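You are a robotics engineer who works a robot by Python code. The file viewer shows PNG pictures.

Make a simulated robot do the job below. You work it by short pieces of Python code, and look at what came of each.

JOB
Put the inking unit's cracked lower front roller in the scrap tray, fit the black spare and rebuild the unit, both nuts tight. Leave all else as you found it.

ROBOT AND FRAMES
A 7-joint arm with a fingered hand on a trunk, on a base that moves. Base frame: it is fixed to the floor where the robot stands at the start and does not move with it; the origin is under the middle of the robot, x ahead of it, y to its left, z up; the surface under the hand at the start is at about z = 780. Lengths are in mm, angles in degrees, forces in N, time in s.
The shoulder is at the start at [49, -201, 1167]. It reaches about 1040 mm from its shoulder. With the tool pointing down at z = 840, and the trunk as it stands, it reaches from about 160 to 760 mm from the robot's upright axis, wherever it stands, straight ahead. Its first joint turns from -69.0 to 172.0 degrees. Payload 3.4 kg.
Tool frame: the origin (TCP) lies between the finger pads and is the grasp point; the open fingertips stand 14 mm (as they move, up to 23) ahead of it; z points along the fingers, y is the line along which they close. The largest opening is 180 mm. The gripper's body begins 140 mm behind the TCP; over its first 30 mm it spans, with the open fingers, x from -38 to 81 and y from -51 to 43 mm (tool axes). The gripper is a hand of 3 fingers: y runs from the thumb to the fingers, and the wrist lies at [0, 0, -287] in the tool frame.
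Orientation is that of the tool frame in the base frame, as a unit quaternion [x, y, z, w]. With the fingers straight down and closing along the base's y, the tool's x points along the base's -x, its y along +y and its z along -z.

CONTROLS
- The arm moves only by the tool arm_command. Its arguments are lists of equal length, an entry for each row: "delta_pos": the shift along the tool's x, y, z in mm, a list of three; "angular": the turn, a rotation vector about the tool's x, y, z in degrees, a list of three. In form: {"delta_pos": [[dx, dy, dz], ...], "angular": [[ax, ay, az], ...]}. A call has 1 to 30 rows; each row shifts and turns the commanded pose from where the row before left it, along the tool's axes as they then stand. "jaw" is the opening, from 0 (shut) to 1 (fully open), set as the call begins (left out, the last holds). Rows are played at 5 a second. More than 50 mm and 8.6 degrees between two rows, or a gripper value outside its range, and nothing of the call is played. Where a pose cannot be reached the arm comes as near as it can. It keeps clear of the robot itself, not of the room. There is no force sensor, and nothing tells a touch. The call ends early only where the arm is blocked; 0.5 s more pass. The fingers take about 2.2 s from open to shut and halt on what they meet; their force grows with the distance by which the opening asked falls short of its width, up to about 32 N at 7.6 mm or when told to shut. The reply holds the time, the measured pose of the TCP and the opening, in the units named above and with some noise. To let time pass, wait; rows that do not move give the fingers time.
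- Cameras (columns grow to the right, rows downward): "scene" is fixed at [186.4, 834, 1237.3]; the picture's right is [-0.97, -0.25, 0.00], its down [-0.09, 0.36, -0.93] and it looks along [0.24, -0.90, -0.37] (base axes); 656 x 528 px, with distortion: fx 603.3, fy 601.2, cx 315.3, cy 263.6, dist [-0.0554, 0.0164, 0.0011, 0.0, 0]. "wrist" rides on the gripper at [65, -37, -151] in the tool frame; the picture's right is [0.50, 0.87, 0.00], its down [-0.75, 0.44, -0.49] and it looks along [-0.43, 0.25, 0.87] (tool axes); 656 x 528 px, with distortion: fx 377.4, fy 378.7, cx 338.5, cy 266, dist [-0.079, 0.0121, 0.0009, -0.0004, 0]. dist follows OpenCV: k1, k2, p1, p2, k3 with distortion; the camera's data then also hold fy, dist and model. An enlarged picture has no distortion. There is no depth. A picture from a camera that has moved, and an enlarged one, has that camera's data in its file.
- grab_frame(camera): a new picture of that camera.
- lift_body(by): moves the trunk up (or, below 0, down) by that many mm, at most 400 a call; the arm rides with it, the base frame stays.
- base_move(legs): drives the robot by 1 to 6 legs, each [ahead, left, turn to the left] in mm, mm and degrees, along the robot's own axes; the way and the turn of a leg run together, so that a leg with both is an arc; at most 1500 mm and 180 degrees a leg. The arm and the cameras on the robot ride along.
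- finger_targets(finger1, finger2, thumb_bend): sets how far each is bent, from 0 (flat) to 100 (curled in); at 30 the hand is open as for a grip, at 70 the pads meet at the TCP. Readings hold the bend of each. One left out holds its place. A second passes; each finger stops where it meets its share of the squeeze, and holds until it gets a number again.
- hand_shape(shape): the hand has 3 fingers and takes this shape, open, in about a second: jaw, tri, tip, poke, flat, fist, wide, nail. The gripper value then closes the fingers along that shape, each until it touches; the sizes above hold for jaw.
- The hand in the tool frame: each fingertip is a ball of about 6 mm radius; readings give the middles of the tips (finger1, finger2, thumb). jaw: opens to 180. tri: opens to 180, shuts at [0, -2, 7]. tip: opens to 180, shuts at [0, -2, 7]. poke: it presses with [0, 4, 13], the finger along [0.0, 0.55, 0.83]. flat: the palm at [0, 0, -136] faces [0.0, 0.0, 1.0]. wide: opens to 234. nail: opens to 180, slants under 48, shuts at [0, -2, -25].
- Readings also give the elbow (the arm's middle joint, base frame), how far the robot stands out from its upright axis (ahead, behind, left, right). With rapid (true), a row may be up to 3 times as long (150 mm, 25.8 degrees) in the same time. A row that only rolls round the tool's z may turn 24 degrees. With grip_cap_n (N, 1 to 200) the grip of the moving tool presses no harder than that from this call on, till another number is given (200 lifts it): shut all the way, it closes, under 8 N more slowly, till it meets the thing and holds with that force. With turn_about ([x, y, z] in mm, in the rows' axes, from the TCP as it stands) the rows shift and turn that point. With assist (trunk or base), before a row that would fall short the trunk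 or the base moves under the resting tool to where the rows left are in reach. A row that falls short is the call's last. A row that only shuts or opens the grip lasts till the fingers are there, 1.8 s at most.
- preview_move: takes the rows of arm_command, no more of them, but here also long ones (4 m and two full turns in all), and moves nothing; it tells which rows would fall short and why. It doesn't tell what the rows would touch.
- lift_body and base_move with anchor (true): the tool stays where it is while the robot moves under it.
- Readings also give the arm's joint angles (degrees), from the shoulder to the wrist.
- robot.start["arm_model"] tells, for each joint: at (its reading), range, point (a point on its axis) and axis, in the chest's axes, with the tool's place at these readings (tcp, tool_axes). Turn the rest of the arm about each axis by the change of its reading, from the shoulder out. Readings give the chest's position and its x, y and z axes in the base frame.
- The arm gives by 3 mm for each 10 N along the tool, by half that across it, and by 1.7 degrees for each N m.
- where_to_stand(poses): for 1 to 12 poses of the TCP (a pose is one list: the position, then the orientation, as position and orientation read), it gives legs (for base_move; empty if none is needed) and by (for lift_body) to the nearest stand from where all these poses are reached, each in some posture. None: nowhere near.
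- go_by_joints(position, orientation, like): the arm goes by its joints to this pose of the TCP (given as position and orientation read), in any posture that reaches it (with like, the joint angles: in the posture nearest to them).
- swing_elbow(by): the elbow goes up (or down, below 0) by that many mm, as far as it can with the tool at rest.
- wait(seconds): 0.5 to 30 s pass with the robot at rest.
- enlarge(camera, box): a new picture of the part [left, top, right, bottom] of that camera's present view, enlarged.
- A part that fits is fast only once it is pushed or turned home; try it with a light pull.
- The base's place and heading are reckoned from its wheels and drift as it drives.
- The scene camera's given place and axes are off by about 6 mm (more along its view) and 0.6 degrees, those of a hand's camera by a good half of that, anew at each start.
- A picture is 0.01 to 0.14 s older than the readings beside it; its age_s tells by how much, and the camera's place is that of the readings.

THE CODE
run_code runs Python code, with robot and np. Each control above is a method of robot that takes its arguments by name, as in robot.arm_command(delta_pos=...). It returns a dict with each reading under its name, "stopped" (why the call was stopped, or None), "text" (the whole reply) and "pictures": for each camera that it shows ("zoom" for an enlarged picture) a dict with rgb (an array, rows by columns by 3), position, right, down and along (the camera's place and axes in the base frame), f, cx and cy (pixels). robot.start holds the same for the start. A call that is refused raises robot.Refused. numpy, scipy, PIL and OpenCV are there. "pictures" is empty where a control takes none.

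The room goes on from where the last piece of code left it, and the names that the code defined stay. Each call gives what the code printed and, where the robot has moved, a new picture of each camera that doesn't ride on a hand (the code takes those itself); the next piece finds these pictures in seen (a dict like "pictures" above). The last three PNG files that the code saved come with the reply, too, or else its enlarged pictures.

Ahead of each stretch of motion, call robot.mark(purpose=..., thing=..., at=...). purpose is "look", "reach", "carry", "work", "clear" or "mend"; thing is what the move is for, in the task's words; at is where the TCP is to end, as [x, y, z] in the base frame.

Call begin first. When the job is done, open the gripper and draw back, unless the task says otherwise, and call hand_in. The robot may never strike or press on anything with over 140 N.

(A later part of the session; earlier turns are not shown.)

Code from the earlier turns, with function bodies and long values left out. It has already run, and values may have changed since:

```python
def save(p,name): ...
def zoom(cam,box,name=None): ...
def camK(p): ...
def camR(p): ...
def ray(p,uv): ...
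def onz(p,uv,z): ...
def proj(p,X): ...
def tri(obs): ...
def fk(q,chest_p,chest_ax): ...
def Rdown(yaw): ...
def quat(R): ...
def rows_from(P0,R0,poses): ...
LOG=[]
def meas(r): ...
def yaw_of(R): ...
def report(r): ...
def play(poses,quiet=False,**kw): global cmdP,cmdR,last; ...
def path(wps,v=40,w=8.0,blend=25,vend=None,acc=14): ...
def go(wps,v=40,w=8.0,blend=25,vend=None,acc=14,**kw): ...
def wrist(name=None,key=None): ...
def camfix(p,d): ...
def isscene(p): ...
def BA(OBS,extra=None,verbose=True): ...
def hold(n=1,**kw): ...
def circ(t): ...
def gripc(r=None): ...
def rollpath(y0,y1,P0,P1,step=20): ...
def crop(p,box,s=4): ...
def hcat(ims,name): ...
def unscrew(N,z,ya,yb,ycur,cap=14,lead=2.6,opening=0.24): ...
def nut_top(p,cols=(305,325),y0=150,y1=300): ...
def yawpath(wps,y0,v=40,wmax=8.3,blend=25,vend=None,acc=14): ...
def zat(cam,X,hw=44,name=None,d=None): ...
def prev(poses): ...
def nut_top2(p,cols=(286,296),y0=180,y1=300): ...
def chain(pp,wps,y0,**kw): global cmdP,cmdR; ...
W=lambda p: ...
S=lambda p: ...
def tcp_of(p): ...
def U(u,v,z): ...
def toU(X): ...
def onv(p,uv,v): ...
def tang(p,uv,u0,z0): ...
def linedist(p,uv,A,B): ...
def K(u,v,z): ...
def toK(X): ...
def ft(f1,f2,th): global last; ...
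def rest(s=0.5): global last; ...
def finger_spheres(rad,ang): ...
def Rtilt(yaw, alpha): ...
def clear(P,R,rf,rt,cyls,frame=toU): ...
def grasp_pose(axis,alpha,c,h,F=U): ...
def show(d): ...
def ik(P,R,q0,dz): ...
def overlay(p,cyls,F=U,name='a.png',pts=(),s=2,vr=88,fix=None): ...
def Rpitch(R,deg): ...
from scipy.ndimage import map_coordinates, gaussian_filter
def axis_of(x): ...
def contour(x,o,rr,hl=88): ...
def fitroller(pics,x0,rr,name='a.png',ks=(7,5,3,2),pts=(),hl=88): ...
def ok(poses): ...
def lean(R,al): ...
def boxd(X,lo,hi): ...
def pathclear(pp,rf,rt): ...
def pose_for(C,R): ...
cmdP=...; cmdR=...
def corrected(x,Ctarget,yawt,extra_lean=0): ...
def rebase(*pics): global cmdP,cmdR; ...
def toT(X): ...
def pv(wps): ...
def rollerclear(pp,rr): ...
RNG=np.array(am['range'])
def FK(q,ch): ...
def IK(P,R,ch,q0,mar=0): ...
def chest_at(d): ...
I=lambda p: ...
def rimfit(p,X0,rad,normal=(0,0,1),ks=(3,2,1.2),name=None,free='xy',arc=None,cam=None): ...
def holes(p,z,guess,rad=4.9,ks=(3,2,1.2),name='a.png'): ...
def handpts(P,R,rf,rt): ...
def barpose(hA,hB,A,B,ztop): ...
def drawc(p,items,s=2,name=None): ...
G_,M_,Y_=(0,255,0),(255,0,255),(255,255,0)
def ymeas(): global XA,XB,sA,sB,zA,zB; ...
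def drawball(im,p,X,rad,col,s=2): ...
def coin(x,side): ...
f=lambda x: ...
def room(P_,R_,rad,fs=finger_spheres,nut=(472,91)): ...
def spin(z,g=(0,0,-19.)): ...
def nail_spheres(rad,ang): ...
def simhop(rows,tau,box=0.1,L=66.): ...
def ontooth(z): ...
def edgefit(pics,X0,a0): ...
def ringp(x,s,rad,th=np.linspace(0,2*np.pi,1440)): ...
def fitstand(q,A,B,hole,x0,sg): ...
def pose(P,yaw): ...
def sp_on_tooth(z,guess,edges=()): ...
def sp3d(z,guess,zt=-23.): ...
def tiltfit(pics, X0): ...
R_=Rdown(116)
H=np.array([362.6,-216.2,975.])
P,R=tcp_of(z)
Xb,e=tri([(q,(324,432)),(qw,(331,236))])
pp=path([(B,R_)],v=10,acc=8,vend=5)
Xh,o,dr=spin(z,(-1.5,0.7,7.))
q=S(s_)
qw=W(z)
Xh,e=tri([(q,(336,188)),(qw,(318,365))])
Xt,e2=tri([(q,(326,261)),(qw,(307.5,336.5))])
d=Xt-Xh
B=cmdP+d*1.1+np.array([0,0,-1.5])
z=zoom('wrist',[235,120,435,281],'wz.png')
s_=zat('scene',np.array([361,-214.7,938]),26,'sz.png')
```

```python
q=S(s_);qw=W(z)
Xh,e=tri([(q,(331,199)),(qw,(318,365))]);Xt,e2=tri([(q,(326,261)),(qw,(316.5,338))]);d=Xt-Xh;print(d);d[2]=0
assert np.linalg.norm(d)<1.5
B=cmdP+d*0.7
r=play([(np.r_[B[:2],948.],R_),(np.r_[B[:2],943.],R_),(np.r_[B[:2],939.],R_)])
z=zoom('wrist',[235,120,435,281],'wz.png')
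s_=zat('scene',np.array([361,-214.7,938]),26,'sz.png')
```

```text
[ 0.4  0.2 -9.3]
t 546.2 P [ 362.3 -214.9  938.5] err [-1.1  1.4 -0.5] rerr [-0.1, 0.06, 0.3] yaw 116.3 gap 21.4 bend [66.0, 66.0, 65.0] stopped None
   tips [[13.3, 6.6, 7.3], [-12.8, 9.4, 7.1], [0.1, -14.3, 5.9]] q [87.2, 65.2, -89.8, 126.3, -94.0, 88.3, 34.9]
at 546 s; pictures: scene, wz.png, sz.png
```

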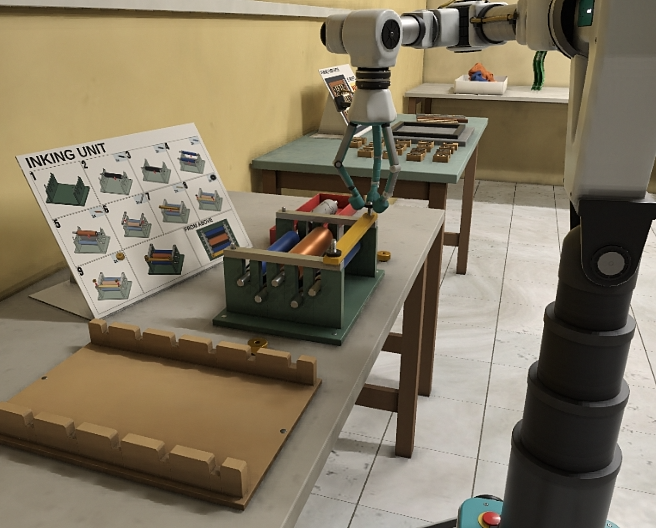

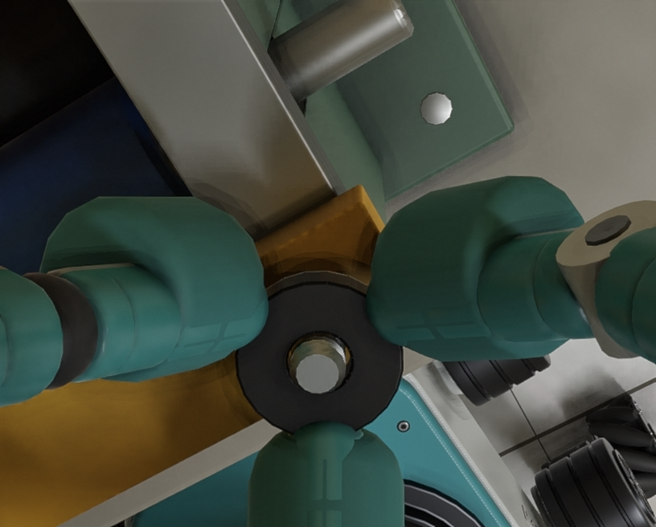

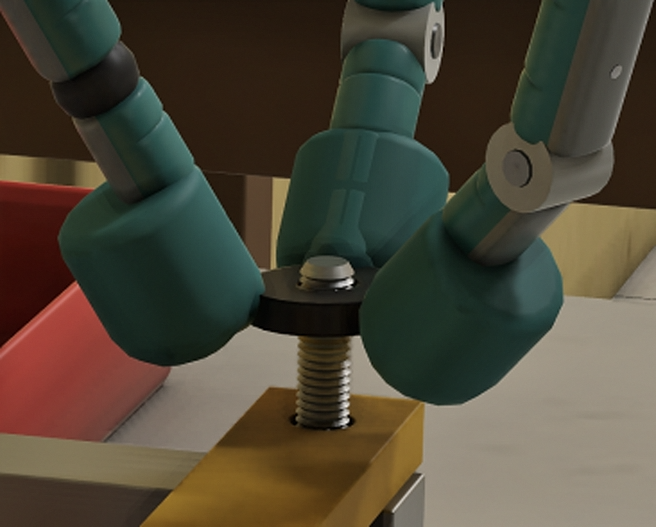

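```python
pp=path([(np.r_[cmdP[:2],925.5],R_)],v=7,acc=6,vend=3)
r=play(pp)
robot.mark(purpose='clear',thing='far spacer',at=[361.0,-214.7,925.5])
r=hold(1,jaw=0.24)
z=zoom('wrist',[235,120,435,281],'wz.png')
s_=zat('scene',np.array([361,-214.7,925]),26,'sz.png')
print(RNG)
for a,b,r_ in LOG[:14]:
    print(r_['t'],np.round(a,1),np.round(r_['position'],1),'yaw %.0f'%yaw_of(b),'meas %.1f'%yaw_of(meas(r_)[1]),r_['finger_gap'],r_['joint angles'][-1],r_['stopped'])
```

```text
t 547.2 P [ 361.7 -214.8  927. ] err [-1.7  1.5  1.5] rerr [-0.04, 0.16, 0.3] yaw 116.3 gap 22.4 bend [66.0, 66.0, 65.0] stopped None
   tips [[13.8, 7.3, 6.6], [-12.2, 9.2, 5.7], [0.1, -14.3, 5.9]] q [85.7, 65.0, -90.3, 125.9, -95.5, 87.1, 34.8]
t 548.7 P [ 363.1 -214.1  924.7] err [-0.3  2.2 -0.8] rerr [-0.1, 0.06, 0.3] yaw 116.3 gap 42.2 bend [61.0, 60.0, 61.0] stopped None
   tips [[24.5, 14.3, 7.1], [-24.8, 14.3, 7.5], [0.3, -28.2, 6.7]] q [85.5, 65.0, -90.5, 126.0, -95.8, 86.9, 34.9]
[[ -66.  170.]
 [ -23.  147.]
 [-147.  147.]
 [   2.  144.]
 [-164.  164.]
 [-115.  115.]
 [-172.  172.]]
2.5 [ 450.   -2. 1040.] [ 448.6   -3.2 1041.4] yaw 0 meas -0.1 142.6 165.6 None
4.2 [377.   2. 985.] [378.7   1.4 986. ] yaw 25 meas 25.1 76.5 153.0 None
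5.6 [375.5   3.3 935. ] [376.2   3.9 937.3] yaw 15 meas 15.3 50.9 163.6 None
7.8 [375.5   3.3 935. ] [376.5   2.9 936.5] yaw 15 meas 15.4 25.1 163.5 None
10.0 [376.3   4.6 935.7] [375.    6.1 936.7] yaw 135 meas 135.1 25.1 45.0 None
12.3 [376.3   4.6 936.3] [375.5   6.6 936.7] yaw -20 meas -19.8 25.9 -159.6 None
17.4 [376.3   4.6 936. ] [376.7   5.3 938.1] yaw 14 meas 14.3 44.3 164.8 None
21.6 [376.3   4.6 938.6] [376.4   6.4 938.7] yaw -15 meas -14.8 26.3 -165.0 None
25.9 [376.3   4.6 937.2] [376.4   5.7 936.8] yaw 14 meas 14.3 43.7 164.8 None
30.3 [376.3   4.6 939.8] [377.5   4.7 938.6] yaw -15 meas -14.9 26.2 -164.6 None
34.8 [376.3   4.6 938.4] [375.1   5.4 938.8] yaw 14 meas 14.0 42.5 165.3 None
39.0 [376.3   4.6 941. ] [374.    4.6 940.8] yaw -15 meas -14.8 24.1 -164.7 None
43.4 [376.3   4.6 939.5] [374.6   4.9 942. ] yaw 14 meas 13.9 44.4 165.1 None
48.0 [376.3   4.6 942.1] [375.4   5.7 944.7] yaw -15 meas -14.8 27.2 -164.7 None
at 549 s; pictures: scene, wz.png, sz.png
```

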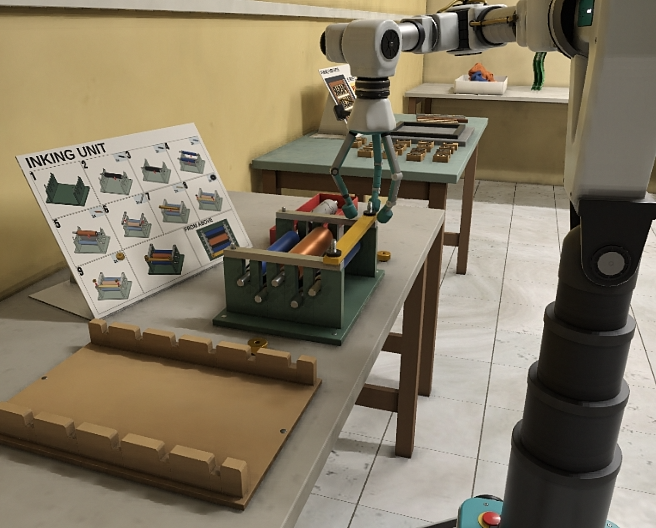

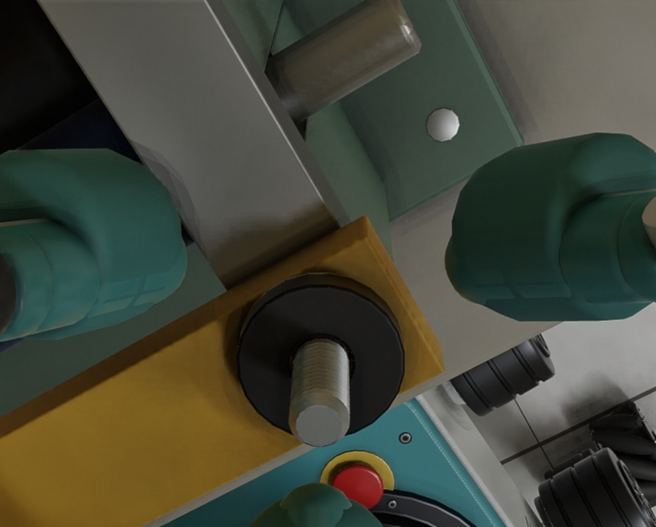

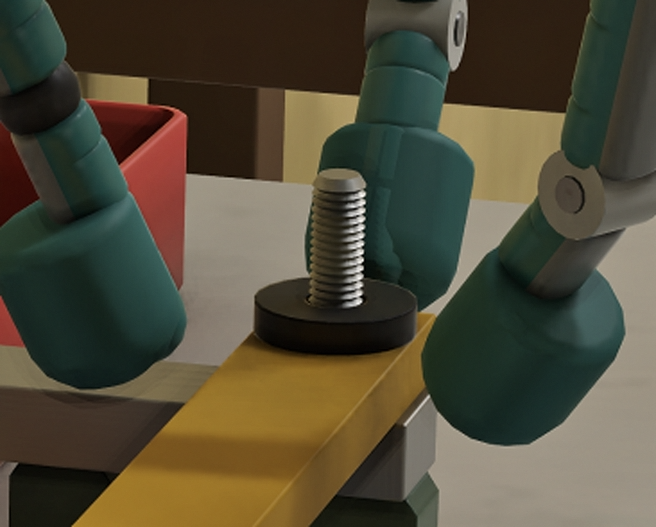

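```python
NF=np.array([349.3,-331.4,796.3])
robot.mark(purpose='reach',thing='far nut',at=[349.3,-331.4,797.5])
P0=cmdP.copy()
pp=[(P0+[0,0,14],R_)]+rollpath(116,163,P0+[0,0,14],P0+[0,0,40],23.8)
pp=chain(pp,[(355,-275,960,195),(350.3,-333.5,880,232),(350.3,-333.5,820,236)],163,v=36,blend=22)
assert ok(pp);print(len(pp),pathclear(pp,28,28))
r=play(pp+[pp[-1]])
z=zoom('wrist',[235,130,435,291],'wz.png')
s_=zat('scene',np.array([349,-331,800]),40,'sz.png')
```

```text
15 (np.float64(3.5), 'stud2', 6)
Traceback (most recent call last):
  File "code277", line 7, in <module>
    r=play(pp+[pp[-1]])
  File "code7", line 18, in play
    r=robot.arm_command(delta_pos=dp,angular=an,**kw)
Refused: row 2 steps farther than a row can; nothing moved
at 549 s; pictures: scene
```

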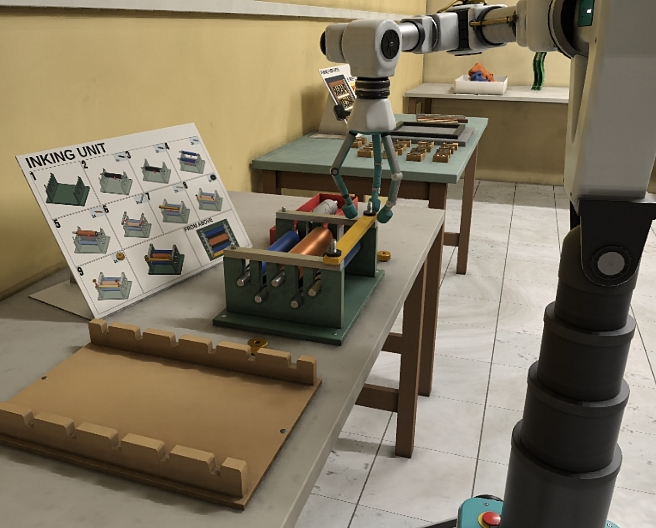

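```python
P0=cmdP.copy()
pp=[(P0+[0,0,14],R_)]
pp=chain(pp,[(362,-220,972,142),(354,-290,965,180),(350.3,-333.5,880,222),(350.3,-333.5,820,236)],116,v=36,wmax=8.4,blend=22,acc=30)
assert ok(pp);print(len(pp),pathclear(pp,28,28))
r=play(pp+[pp[-1]])
z=zoom('wrist',[235,130,435,291],'wz.png')
s_=zat('scene',np.array([349,-331,800]),40,'sz.png')
```

```text
16 (np.float64(10.2), 'stud2', 6)
t 552.5 P [ 352.6 -334.   822.4] err [ 2.3 -0.5  2.4] rerr [0.31, -0.09, 0.21] yaw -123.8 gap 42.1 bend [61.0, 60.0, 61.0] stopped None
   tips [[24.5, 14.3, 7.1], [-24.8, 14.3, 7.5], [0.3, -28.2, 6.7]] q [78.8, 80.4, -99.7, 119.1, -103.5, 71.6, -105.0]
at 553 s; pictures: scene, wz.png, sz.png
```

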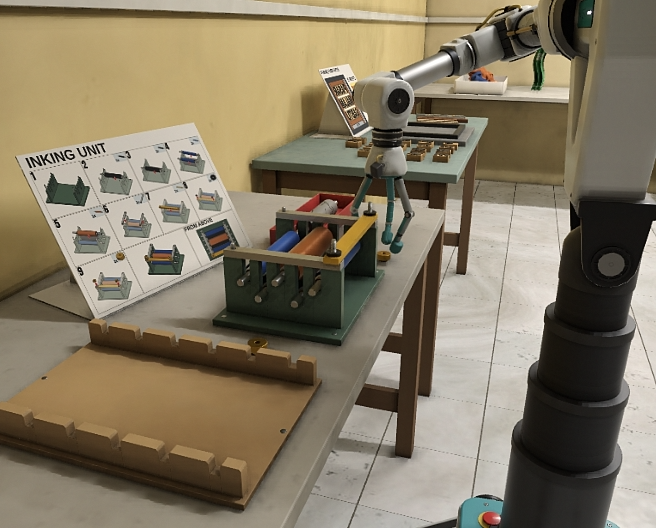

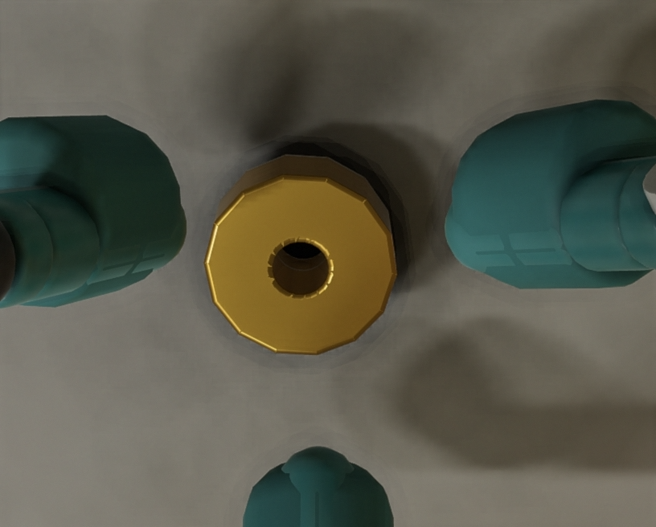

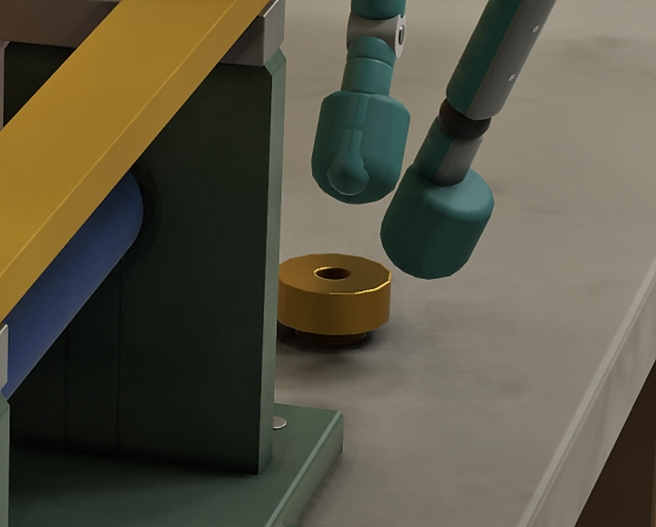

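```python
R_=Rdown(236)
P,R=tcp_of(z);Xn,dr,res=rimfit(z,onz(W(z),(301,265),796.0),15.,ks=(1.5,1));print(P,Xn,dr,Xn-P)
d=Xn-P;d[2]=0
B=cmdP+d;B[2]=808;C=np.r_[B[:2],795.6]
pp=path([(B,R_),(C,R_)],v=10,acc=8,vend=4,blend=3);assert ok(pp)
r=play(pp+[pp[-1]])
z=zoom('wrist',[235,140,435,301],'wz0.png');P,R=tcp_of(z);Xn,dr,res=rimfit(z,P+R@np.array([0,0,1.5]),15.,ks=(4,2,1));o=R.T@(Xn-P);print(P,o,dr)
assert np.hypot(o[0],o[1])<3
r=hold(2,jaw=0,grip_cap_n=14)
T=np.array(r['fingertips']);print(np.hypot(T[:,0],T[:,1]))
z=zoom('wrist',[235,140,435,301],'wz.png')
s_=zat('scene',np.array([349,-331,800]),30,'sz.png')
```

```text
[ 352.4 -333.   822.3] [ 349.7 -332.6  796. ] -0.40125485678080813 [ -2.7   0.4 -26.3]
t 553.7 P [ 348.  -333.3  798.2] err [ 0.4 -0.2  2.6] rerr [0.26, 0.01, 0.05] yaw -123.9 gap 42.1 bend [61.0, 60.0, 61.0] stopped None
   tips [[24.5, 14.3, 7.1], [-24.8, 14.3, 7.5], [0.3, -28.2, 6.7]] q [76.3, 79.5, -100.7, 118.2, -105.6, 68.8, -104.2]
[ 347.6 -332.3  798.6] [1.6 0.7 1.5] -0.5203576417532763
t 555.5 P [ 347.7 -332.8  796.9] err [0.1 0.3 1.3] rerr [0.21, -0.15, 0.21] yaw -123.8 gap 25.5 bend [64.0, 65.0, 64.0] stopped None
   tips [[16.8, 10.4, 7.0], [-15.1, 9.1, 6.7], [-0.2, -17.4, 6.0]] q [76.2, 79.5, -100.7, 118.2, -105.8, 68.7, -104.0]
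[19.8 17.6 17.4]
at 555 s; pictures: scene, wz0.png, wz.png, sz.png
```

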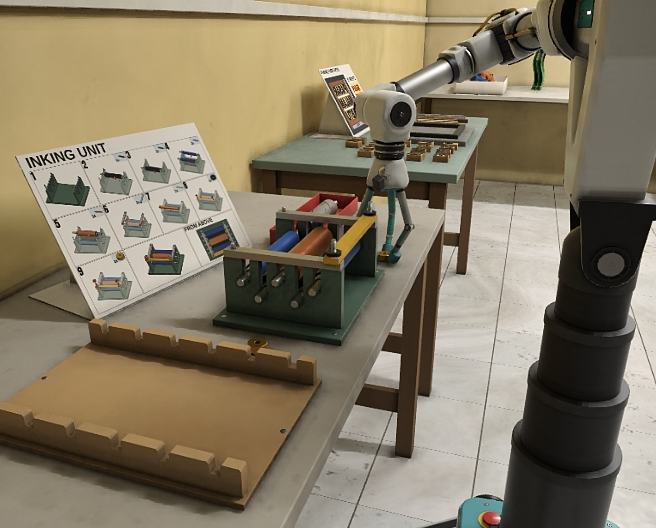

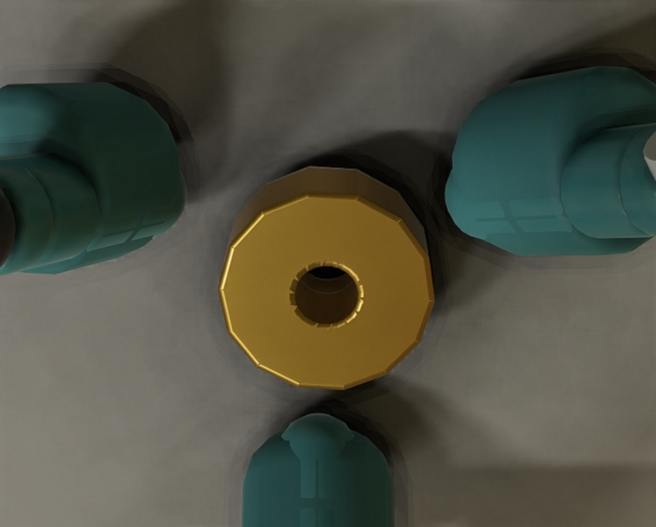

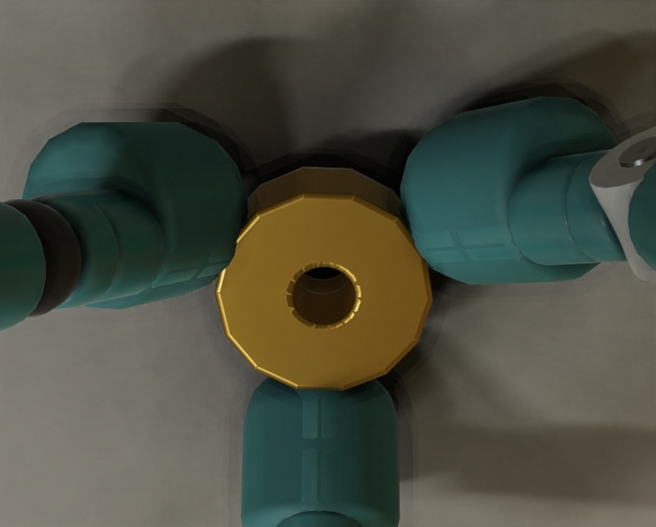

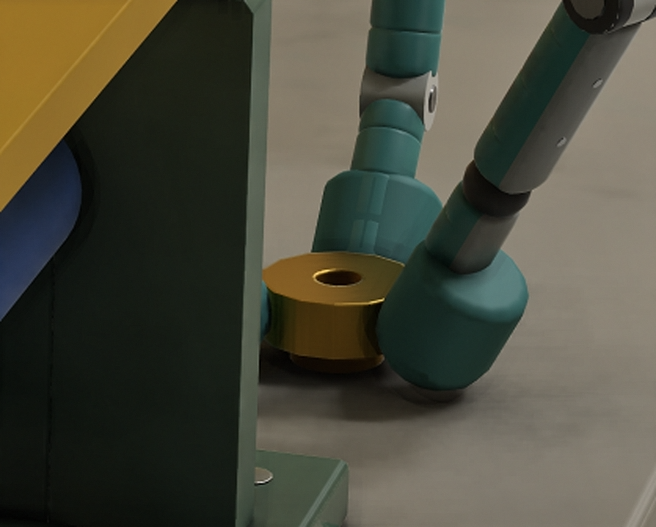

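```python
robot.mark(purpose='carry',thing='far nut',at=[361.0,-214.7,944.0])
pp=yawpath([(348,-332,850,242),(350,-322,925,266),(357,-262,982,296),(362.0,-215.5,975,314)],236,v=38,wmax=8.3,blend=22,acc=14)
assert ok(pp);print(len(pp),pathclear(pp,18,18))
r=play(pp+[pp[-1]])
z=zoom('wrist',[235,120,435,281],'wz.png')
s_=zat('scene',np.array([361,-214.7,950]),30,'sz.png')
```

```text
13 (np.float64(18.4), 'stud2', 10)
t 558.7 P [ 360.5 -213.8  975. ] err [-1.5  1.7  0. ] rerr [-0.27, 0.24, 0.1] yaw -45.9 gap 25.5 bend [65.0, 65.0, 64.0] stopped None
   tips [[16.6, 9.9, 7.7], [-15.5, 8.1, 7.4], [-0.2, -17.4, 6.0]] q [92.5, 65.0, -89.6, 126.7, -89.3, 91.2, -162.4]
at 559 s; pictures: scene, wz.png, sz.png
```

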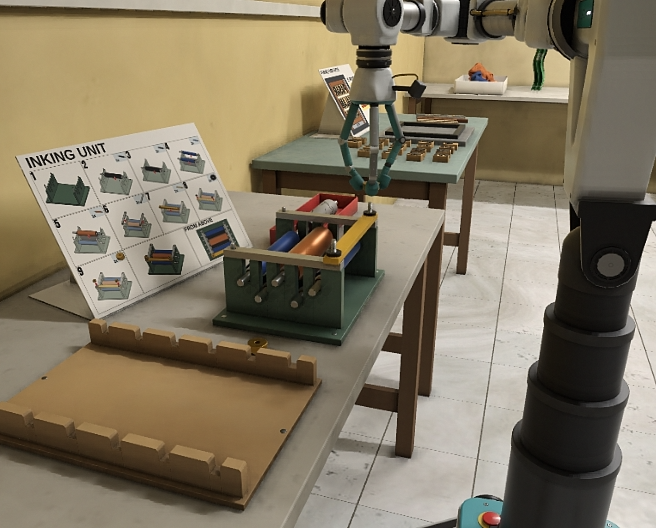

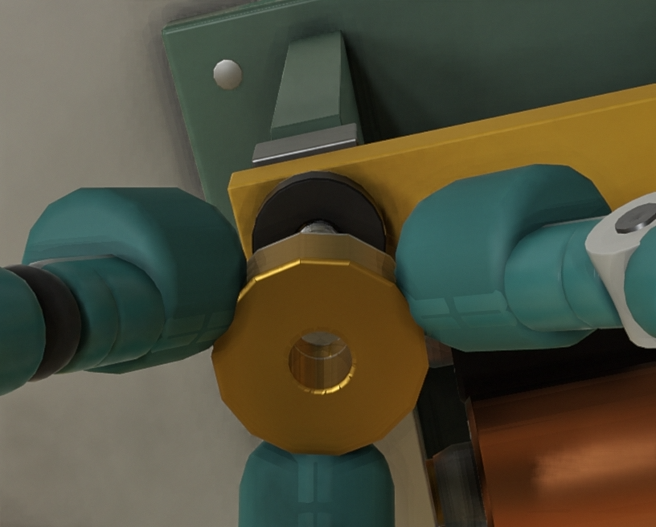

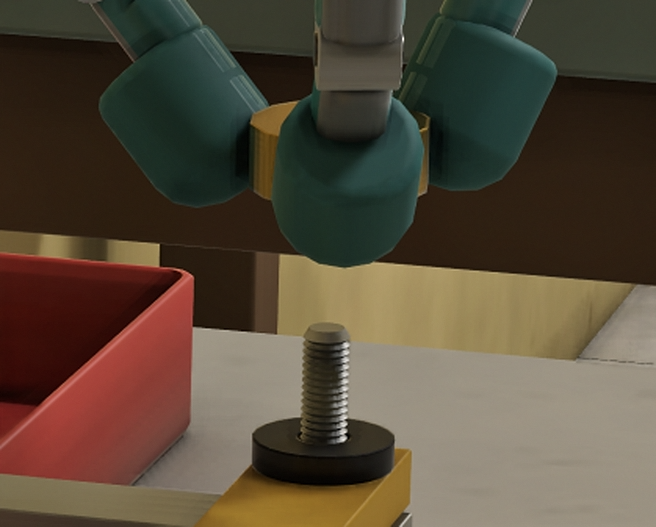

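```python
def horiz_off(pairs):
    # each: (camera, pixel on nut axis, its height, pixel on stud axis, its height); uses only the sideways reading of each camera
    A=[];b=[]
    for q,pn,zn,ps,zs in pairs:
        Xn=onz(q,pn,zn);Xs=onz(q,ps,zs);o,v=ray(q,ps);e=np.array([-v[1],v[0]]);e/=np.linalg.norm(e)
        A.append(e);b.append(e@(Xs-Xn)[:2])
    return np.linalg.solve(np.array(A),np.array(b)),np.array(A),np.array(b)
P,R=tcp_of(z);q=S(s_);qw=W(z)
Xn,dr,res=rimfit(z,onz(qw,(321,361),P[2]-2),15.,ks=(1.5,1));print(P,Xn,R.T@(Xn-P),dr,proj(qw,Xn))
d,A,b=horiz_off([(q,(340.5,120),P[2]-2,(326.5,328),937.7),(qw,tuple(proj(qw,Xn)[0]),P[2]-2,(318,238),918.3)]);print(d,A,b)
print(onz(qw,(318,238),918.3))
assert np.linalg.norm(d)<4
B=cmdP+np.r_[d,0];B[2]=958.5
pp=path([(B,Rdown(314))],v=9,acc=8,vend=4);assert ok(pp)
r=play(pp+[pp[-1]])
z=zoom('wrist',[235,120,435,281],'wz.png')
s_=zat('scene',np.array([361,-214.7,940]),26,'sz.png')
```

```text
[ 360.9 -213.7  975.1] [ 360.4 -213.2  973.1] [0.7 0.  2. ] -0.3258440515208343 [[320.  362.2]]
[ 1.4 -1.7] [[1.  0.2]
 [0.3 0.9]] [ 1.1 -1.2]
[ 360.3 -214.4  918.3]
t 559.6 P [ 363.5 -215.9  958.2] err [ 0.1  1.3 -0.3] rerr [-0.17, 0.2, -0.05] yaw -46.1 gap 25.4 bend [65.0, 66.0, 64.0] stopped None
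   tips [[17.2, 9.9, 7.0], [-14.4, 8.1, 7.4], [0.2, -17.2, 5.4]] q [90.6, 65.1, -90.3, 126.3, -91.3, 89.6, -162.9]
at 560 s; pictures: scene, wz.png, sz.png
```

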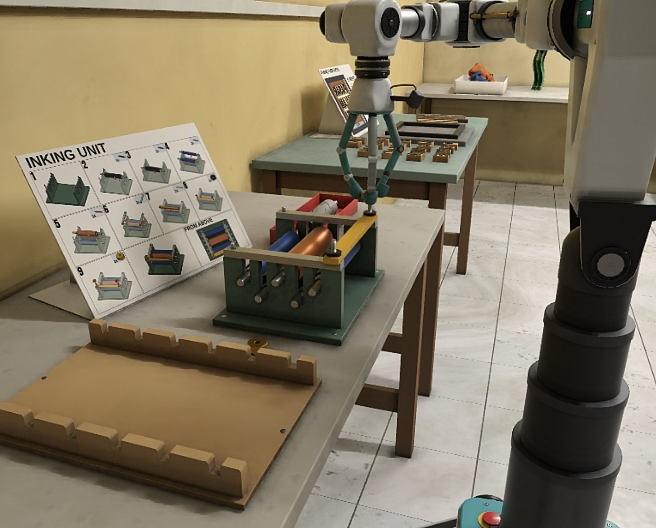

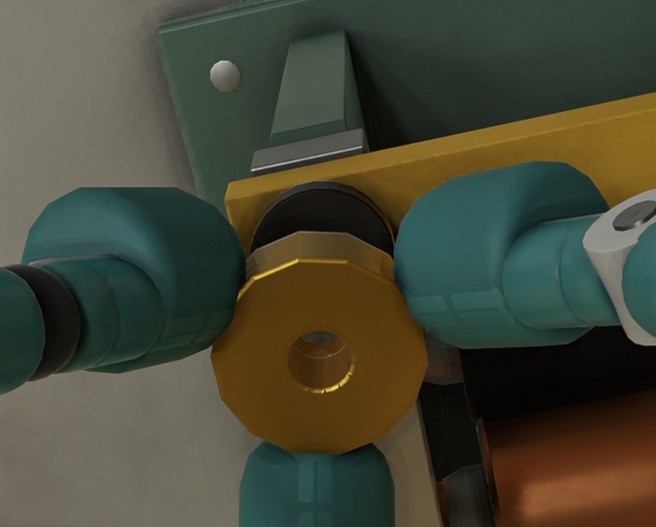

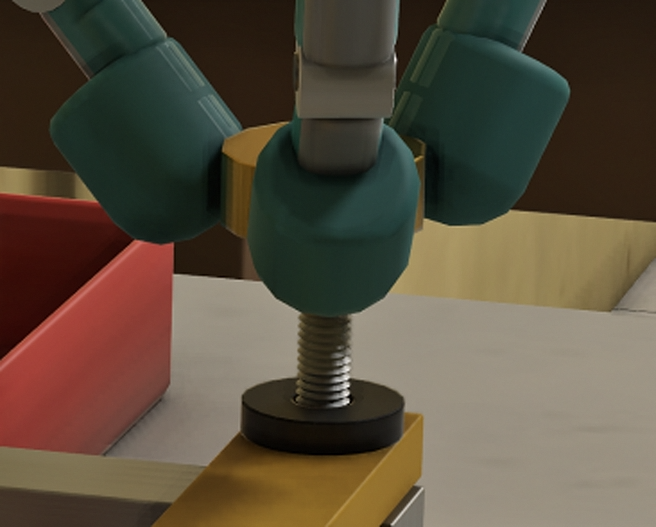

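```python
R_=Rdown(314)
B=cmdP+np.array([-0.9,0.5,-1.5])
r=play([(B,R_),(np.r_[B[:2],953.],R_),(np.r_[B[:2],949.],R_),(np.r_[B[:2],946.],R_)])
z=zoom('wrist',[235,120,435,281],'wz.png')
s_=zoom('scene',[326,168,414,239],'sz.png');print(nut_top2(s_))
```

```text
t 560.7 P [ 361.5 -215.9  947.2] err [-1.   0.8  1.2] rerr [-0.12, 0.3, 0.2] yaw -45.8 gap 25.4 bend [65.0, 66.0, 64.0] stopped None
   tips [[17.2, 9.9, 7.0], [-14.9, 7.5, 6.6], [0.2, -17.2, 5.4]] q [89.4, 65.2, -90.9, 126.2, -92.6, 88.6, -162.9]
210
at 561 s; pictures: scene, wz.png, sz.png
```

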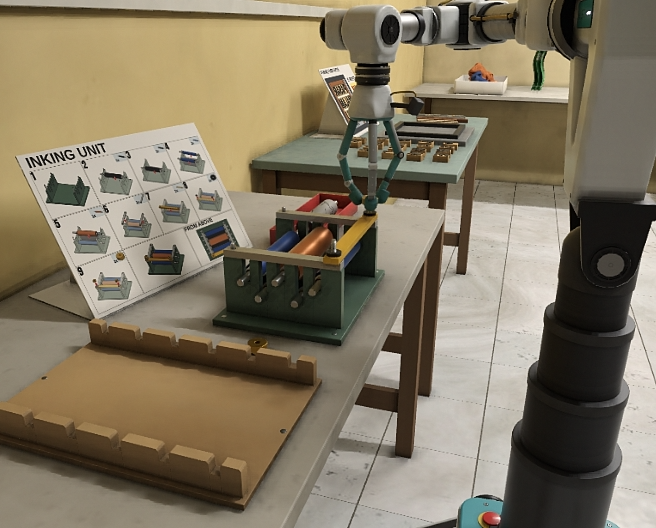

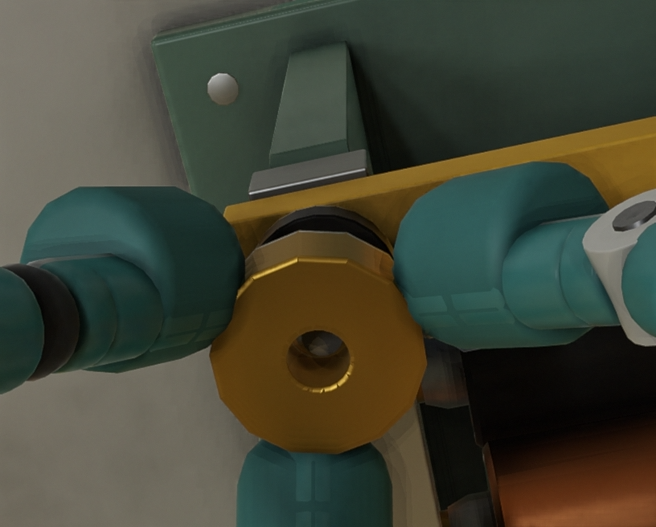

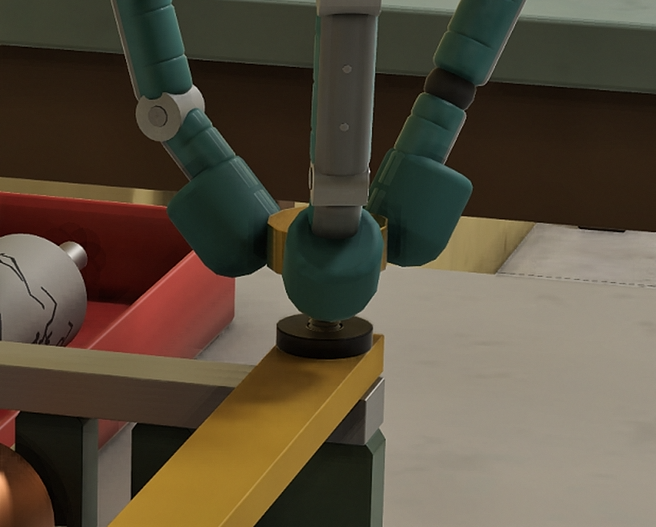

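```python
robot.mark(purpose='work',thing='far nut',at=[361.0,-214.7,940.0])
N=cmdP[:2].copy()
r=play([(np.r_[N,942.],R_),(np.r_[N,939.],R_),(np.r_[N,938.5],R_)])
s_=zoom('scene',[326,168,414,239],'sz0.png');print(nut_top2(s_))
pp=rollpath(314,-10,np.r_[N,938.5],np.r_[N,937.5],23.5)
assert ok(pp)
r=play(pp)
z=zoom('wrist',[235,120,435,281],'wz.png')
s_=zoom('scene',[326,168,414,239],'sz.png');print(nut_top2(s_))
```

```text
t 561.5 P [ 363.9 -214.1  940.4] err [1.4 2.6 1.9] rerr [-0.02, 0.26, 0.2] yaw -45.8 gap 25.4 bend [65.0, 66.0, 64.0] stopped None
   tips [[17.2, 9.9, 7.0], [-13.0, 8.1, 6.9], [0.0, -18.1, 7.1]] q [88.8, 65.1, -91.1, 126.2, -93.4, 88.0, -162.8]
233
t 564.9 P [ 363.3 -214.5  939.2] err [0.8 2.2 1.7] rerr [0.24, 0.09, 0.13] yaw -9.9 gap 25.9 bend [65.0, 66.0, 64.0] stopped None
   tips [[18.1, 7.3, 7.4], [-13.0, 8.1, 6.9], [0.2, -18.1, 5.9]] q [84.8, 65.3, -86.9, 126.2, -94.3, 89.2, 160.7]
237
at 565 s; pictures: scene, sz0.png, wz.png, sz.png
```

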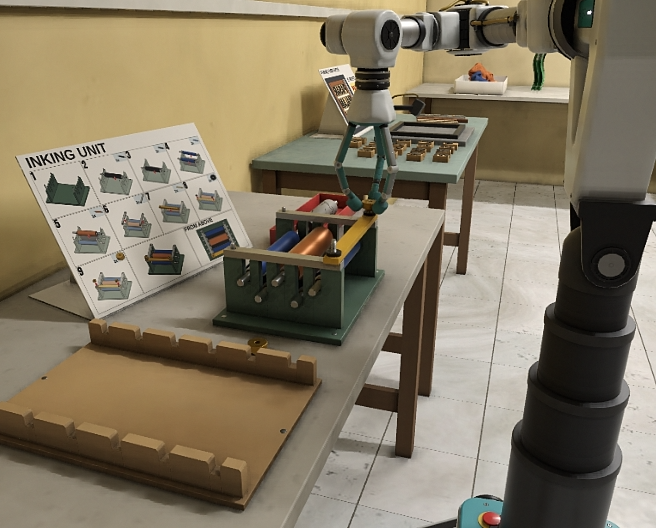

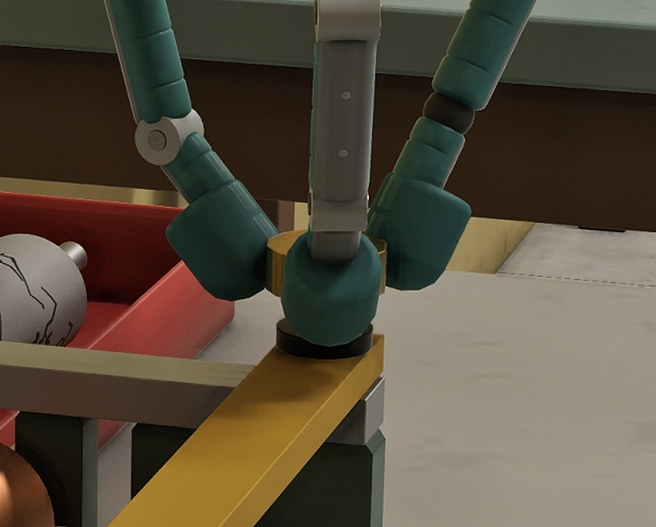

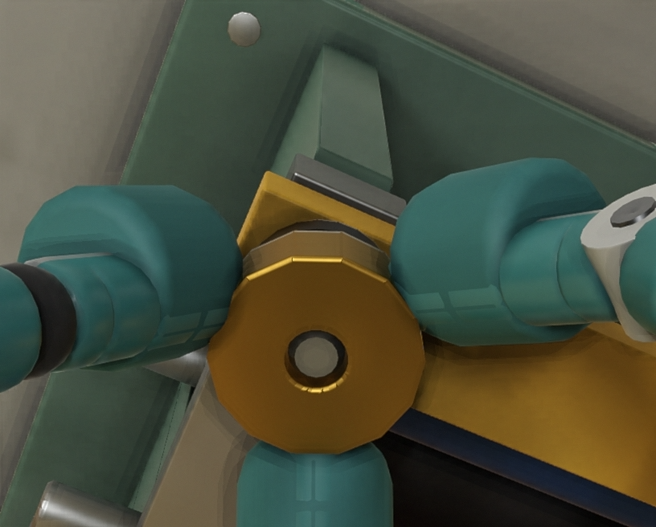

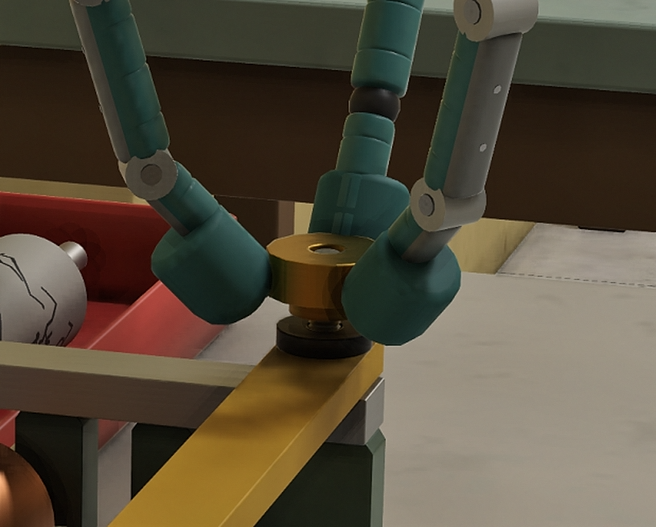

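```python
def screw(N,z,ya,yb,ycur,cap=14,opening=0.24,step=23.8):
    P=np.r_[N,z];lead=1.25*(ya-yb)/360
    play([(cmdP,cmdR)]+rollpath(ycur,ya,cmdP,P,23.8),jaw=opening,quiet=True)
    return play([(cmdP,cmdR)]+rollpath(ya,yb,P,P-[0,0,lead+0.2],step),jaw=0.0,grip_cap_n=cap)
r=screw(N,938.5,316,-12,-10)
z=zoom('wrist',[235,120,435,281],'wz.png')
s_=zoom('scene',[326,168,414,239],'sz.png');print(nut_top2(s_))
```

```text
t 573.7 P [ 362.5 -213.4  937.7] err [0.  3.3 0.5] rerr [-0.01, -0.11, 0.29] yaw -11.7 gap 26.0 bend [65.0, 66.0, 64.0] stopped None
   tips [[15.5, 9.4, 7.5], [-12.5, 9.6, 7.1], [0.2, -18.1, 7.0]] q [85.0, 65.2, -87.5, 126.4, -94.7, 88.9, 162.9]
242
at 574 s; pictures: scene, wz.png, sz.png
```

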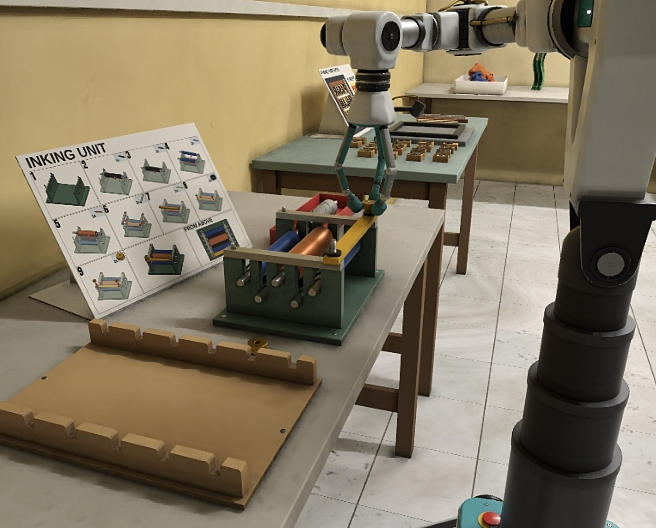

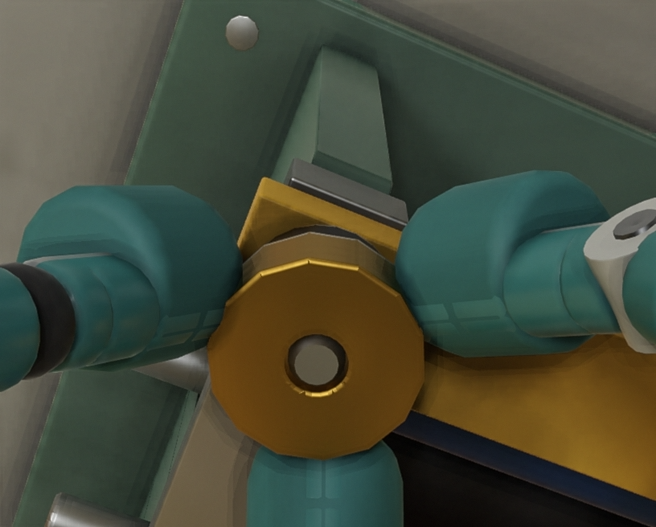

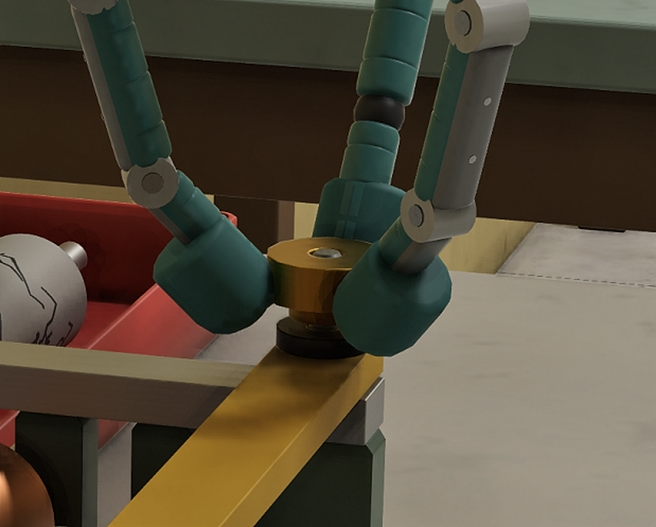

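```python
r=screw(N,937.4,316,-12,-12)
z=zoom('wrist',[235,120,435,281],'wz.png')
s_=zoom('scene',[326,168,414,239],'sz.png');print(nut_top2(s_))
```

```text
t 582.5 P [ 362.5 -216.1  935. ] err [ 0.   0.6 -1.1] rerr [0.25, 0.2, 0.18] yaw -11.8 gap 24.7 bend [64.0, 65.0, 65.0] stopped None
   tips [[17.5, 9.5, 7.0], [-13.5, 9.7, 7.2], [-0.2, -17.1, 7.8]] q [85.1, 65.3, -87.7, 126.2, -94.4, 88.9, 162.7]
246
at 583 s; pictures: scene, wz.png, sz.png
```

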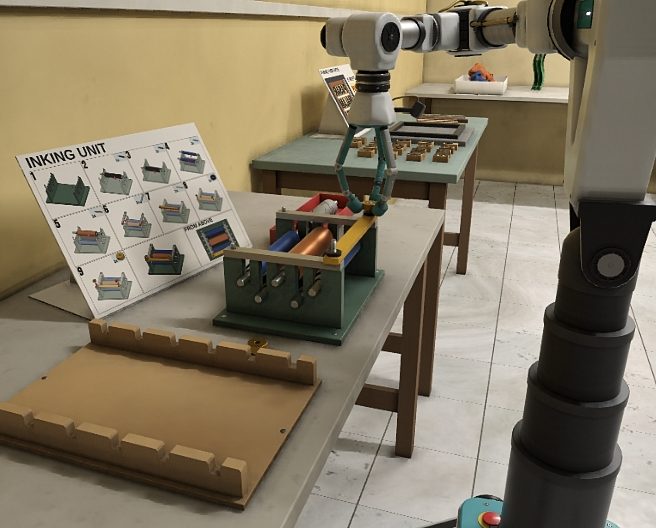

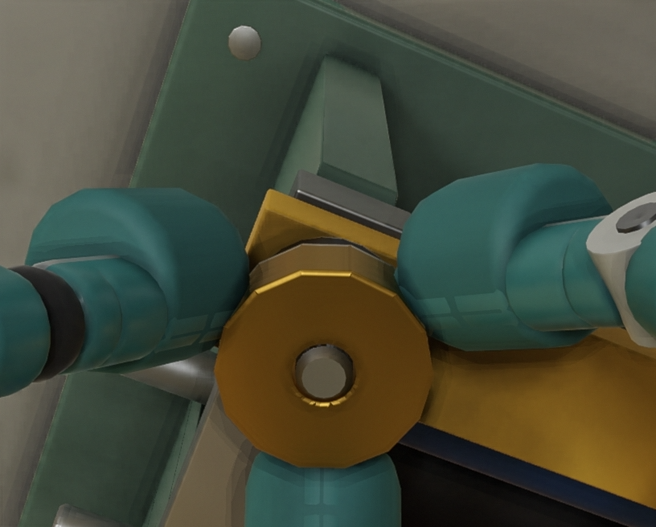

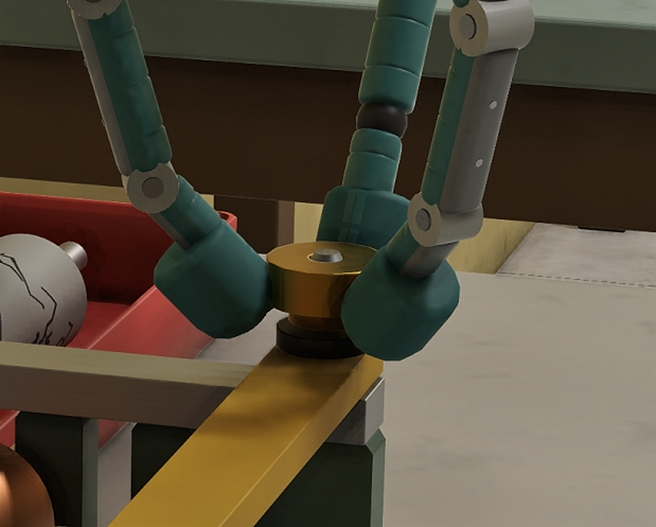

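```python
r=screw(N,936.9,316,-12,-12)
z=zoom('wrist',[235,120,435,281],'wz.png')
s_=zoom('scene',[326,168,414,239],'sz.png');print(nut_top2(s_))
def phase(z,zt=1.0):
    P,R=tcp_of(z);q=W(z);X,dr,res=rimfit(z,P+R@np.array([0,0,zt]),15.,ks=(3,1.5,1))
    im=gaussian_filter(np.sqrt(np.asarray(z['rgb']).astype(float)),(0.8,0.8,0))
    th=np.radians(np.arange(0,360,1.));D=np.c_[np.cos(th),np.sin(th),0*th];s=np.linspace(13.6,15.6,61)
    uv=proj(q,(X+D[:,None,:]*s[None,:,None]).reshape(-1,3)).reshape(360,61,2)
    A=np.stack([map_coordinates(im[:,:,c],[uv[...,1],uv[...,0]],order=1,mode='nearest') for c in range(3)],-1)
    g=np.linalg.norm(np.gradient(A,axis=1),axis=-1);rr=s[g.argmax(1)];rr=np.clip(rr-median_filter(rr,27,mode='wrap'),-0.3,0.3)
    c={n:(rr*np.exp(1j*n*th)).mean() for n in (12,13,14,15,16)}
    n=max(c,key=lambda k:abs(c[k]));return n,round(abs(c[n]),3),round(np.degrees(np.angle(c[14]))/14%(360/14),1)
from scipy.ndimage import median_filter
print(phase(z))
```

```text
t 591.3 P [ 362.4 -215.2  936.9] err [-0.1  1.5  1.3] rerr [0.0, 0.0, 0.29] yaw -11.7 gap 26.1 bend [65.0, 65.0, 64.0] stopped None
   tips [[16.0, 9.1, 7.3], [-14.3, 10.6, 7.0], [-0.6, -17.6, 6.1]] q [84.8, 65.3, -87.5, 126.5, -94.8, 88.9, 162.9]
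250
(14, np.float64(0.06), np.float64(23.3))
at 591 s; pictures: scene, wz.png, sz.png
```

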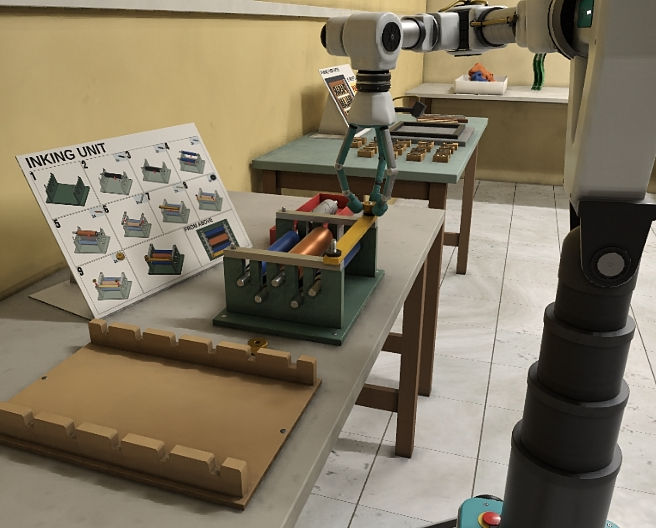

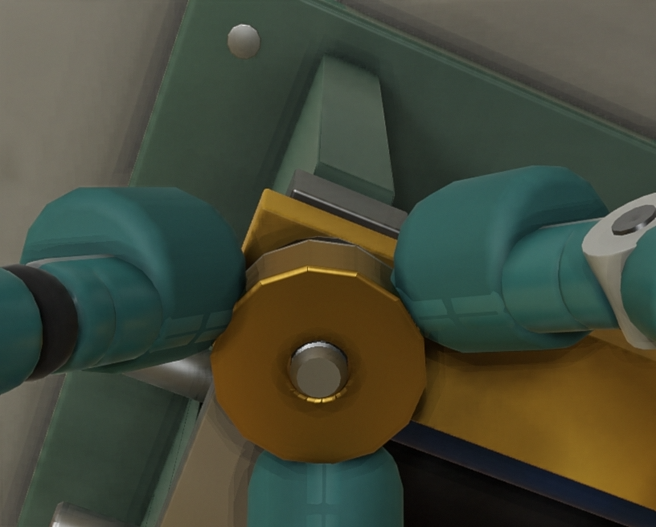

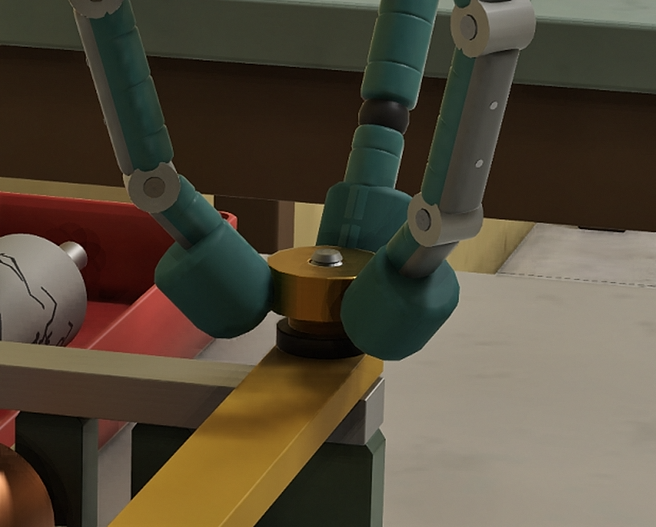

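```python
P_=np.r_[N,936.3]
play([(cmdP,cmdR)]+rollpath(-12,316,cmdP,P_,23.8),jaw=0.24,quiet=True)
pp=[(cmdP,cmdR)]+rollpath(316,221,P_,P_-[0,0,0.4],23.8)+rollpath(221,161,P_-[0,0,0.4],P_-[0,0,0.6],15)
r=play(pp,jaw=0.0,grip_cap_n=200)
z=zoom('wrist',[235,120,435,281],'wz0.png');print(phase(z))
s_=zoom('scene',[326,168,414,239],'sz.png');print(nut_top2(s_))
```

```text
t 599.3 P [ 358.9 -213.1  934.6] err [-3.6  3.6 -1.1] rerr [0.06, 0.34, 0.58] yaw 161.6 gap 24.7 bend [65.0, 66.0, 64.0] stopped None
   tips [[15.9, 9.6, 7.1], [-12.3, 6.8, 6.9], [0.4, -16.3, 5.7]] q [86.7, 65.1, -90.2, 126.3, -94.3, 87.8, -10.1]
(14, np.float64(0.065), np.float64(20.9))
None
at 599 s; pictures: scene, wz0.png, sz.png
```

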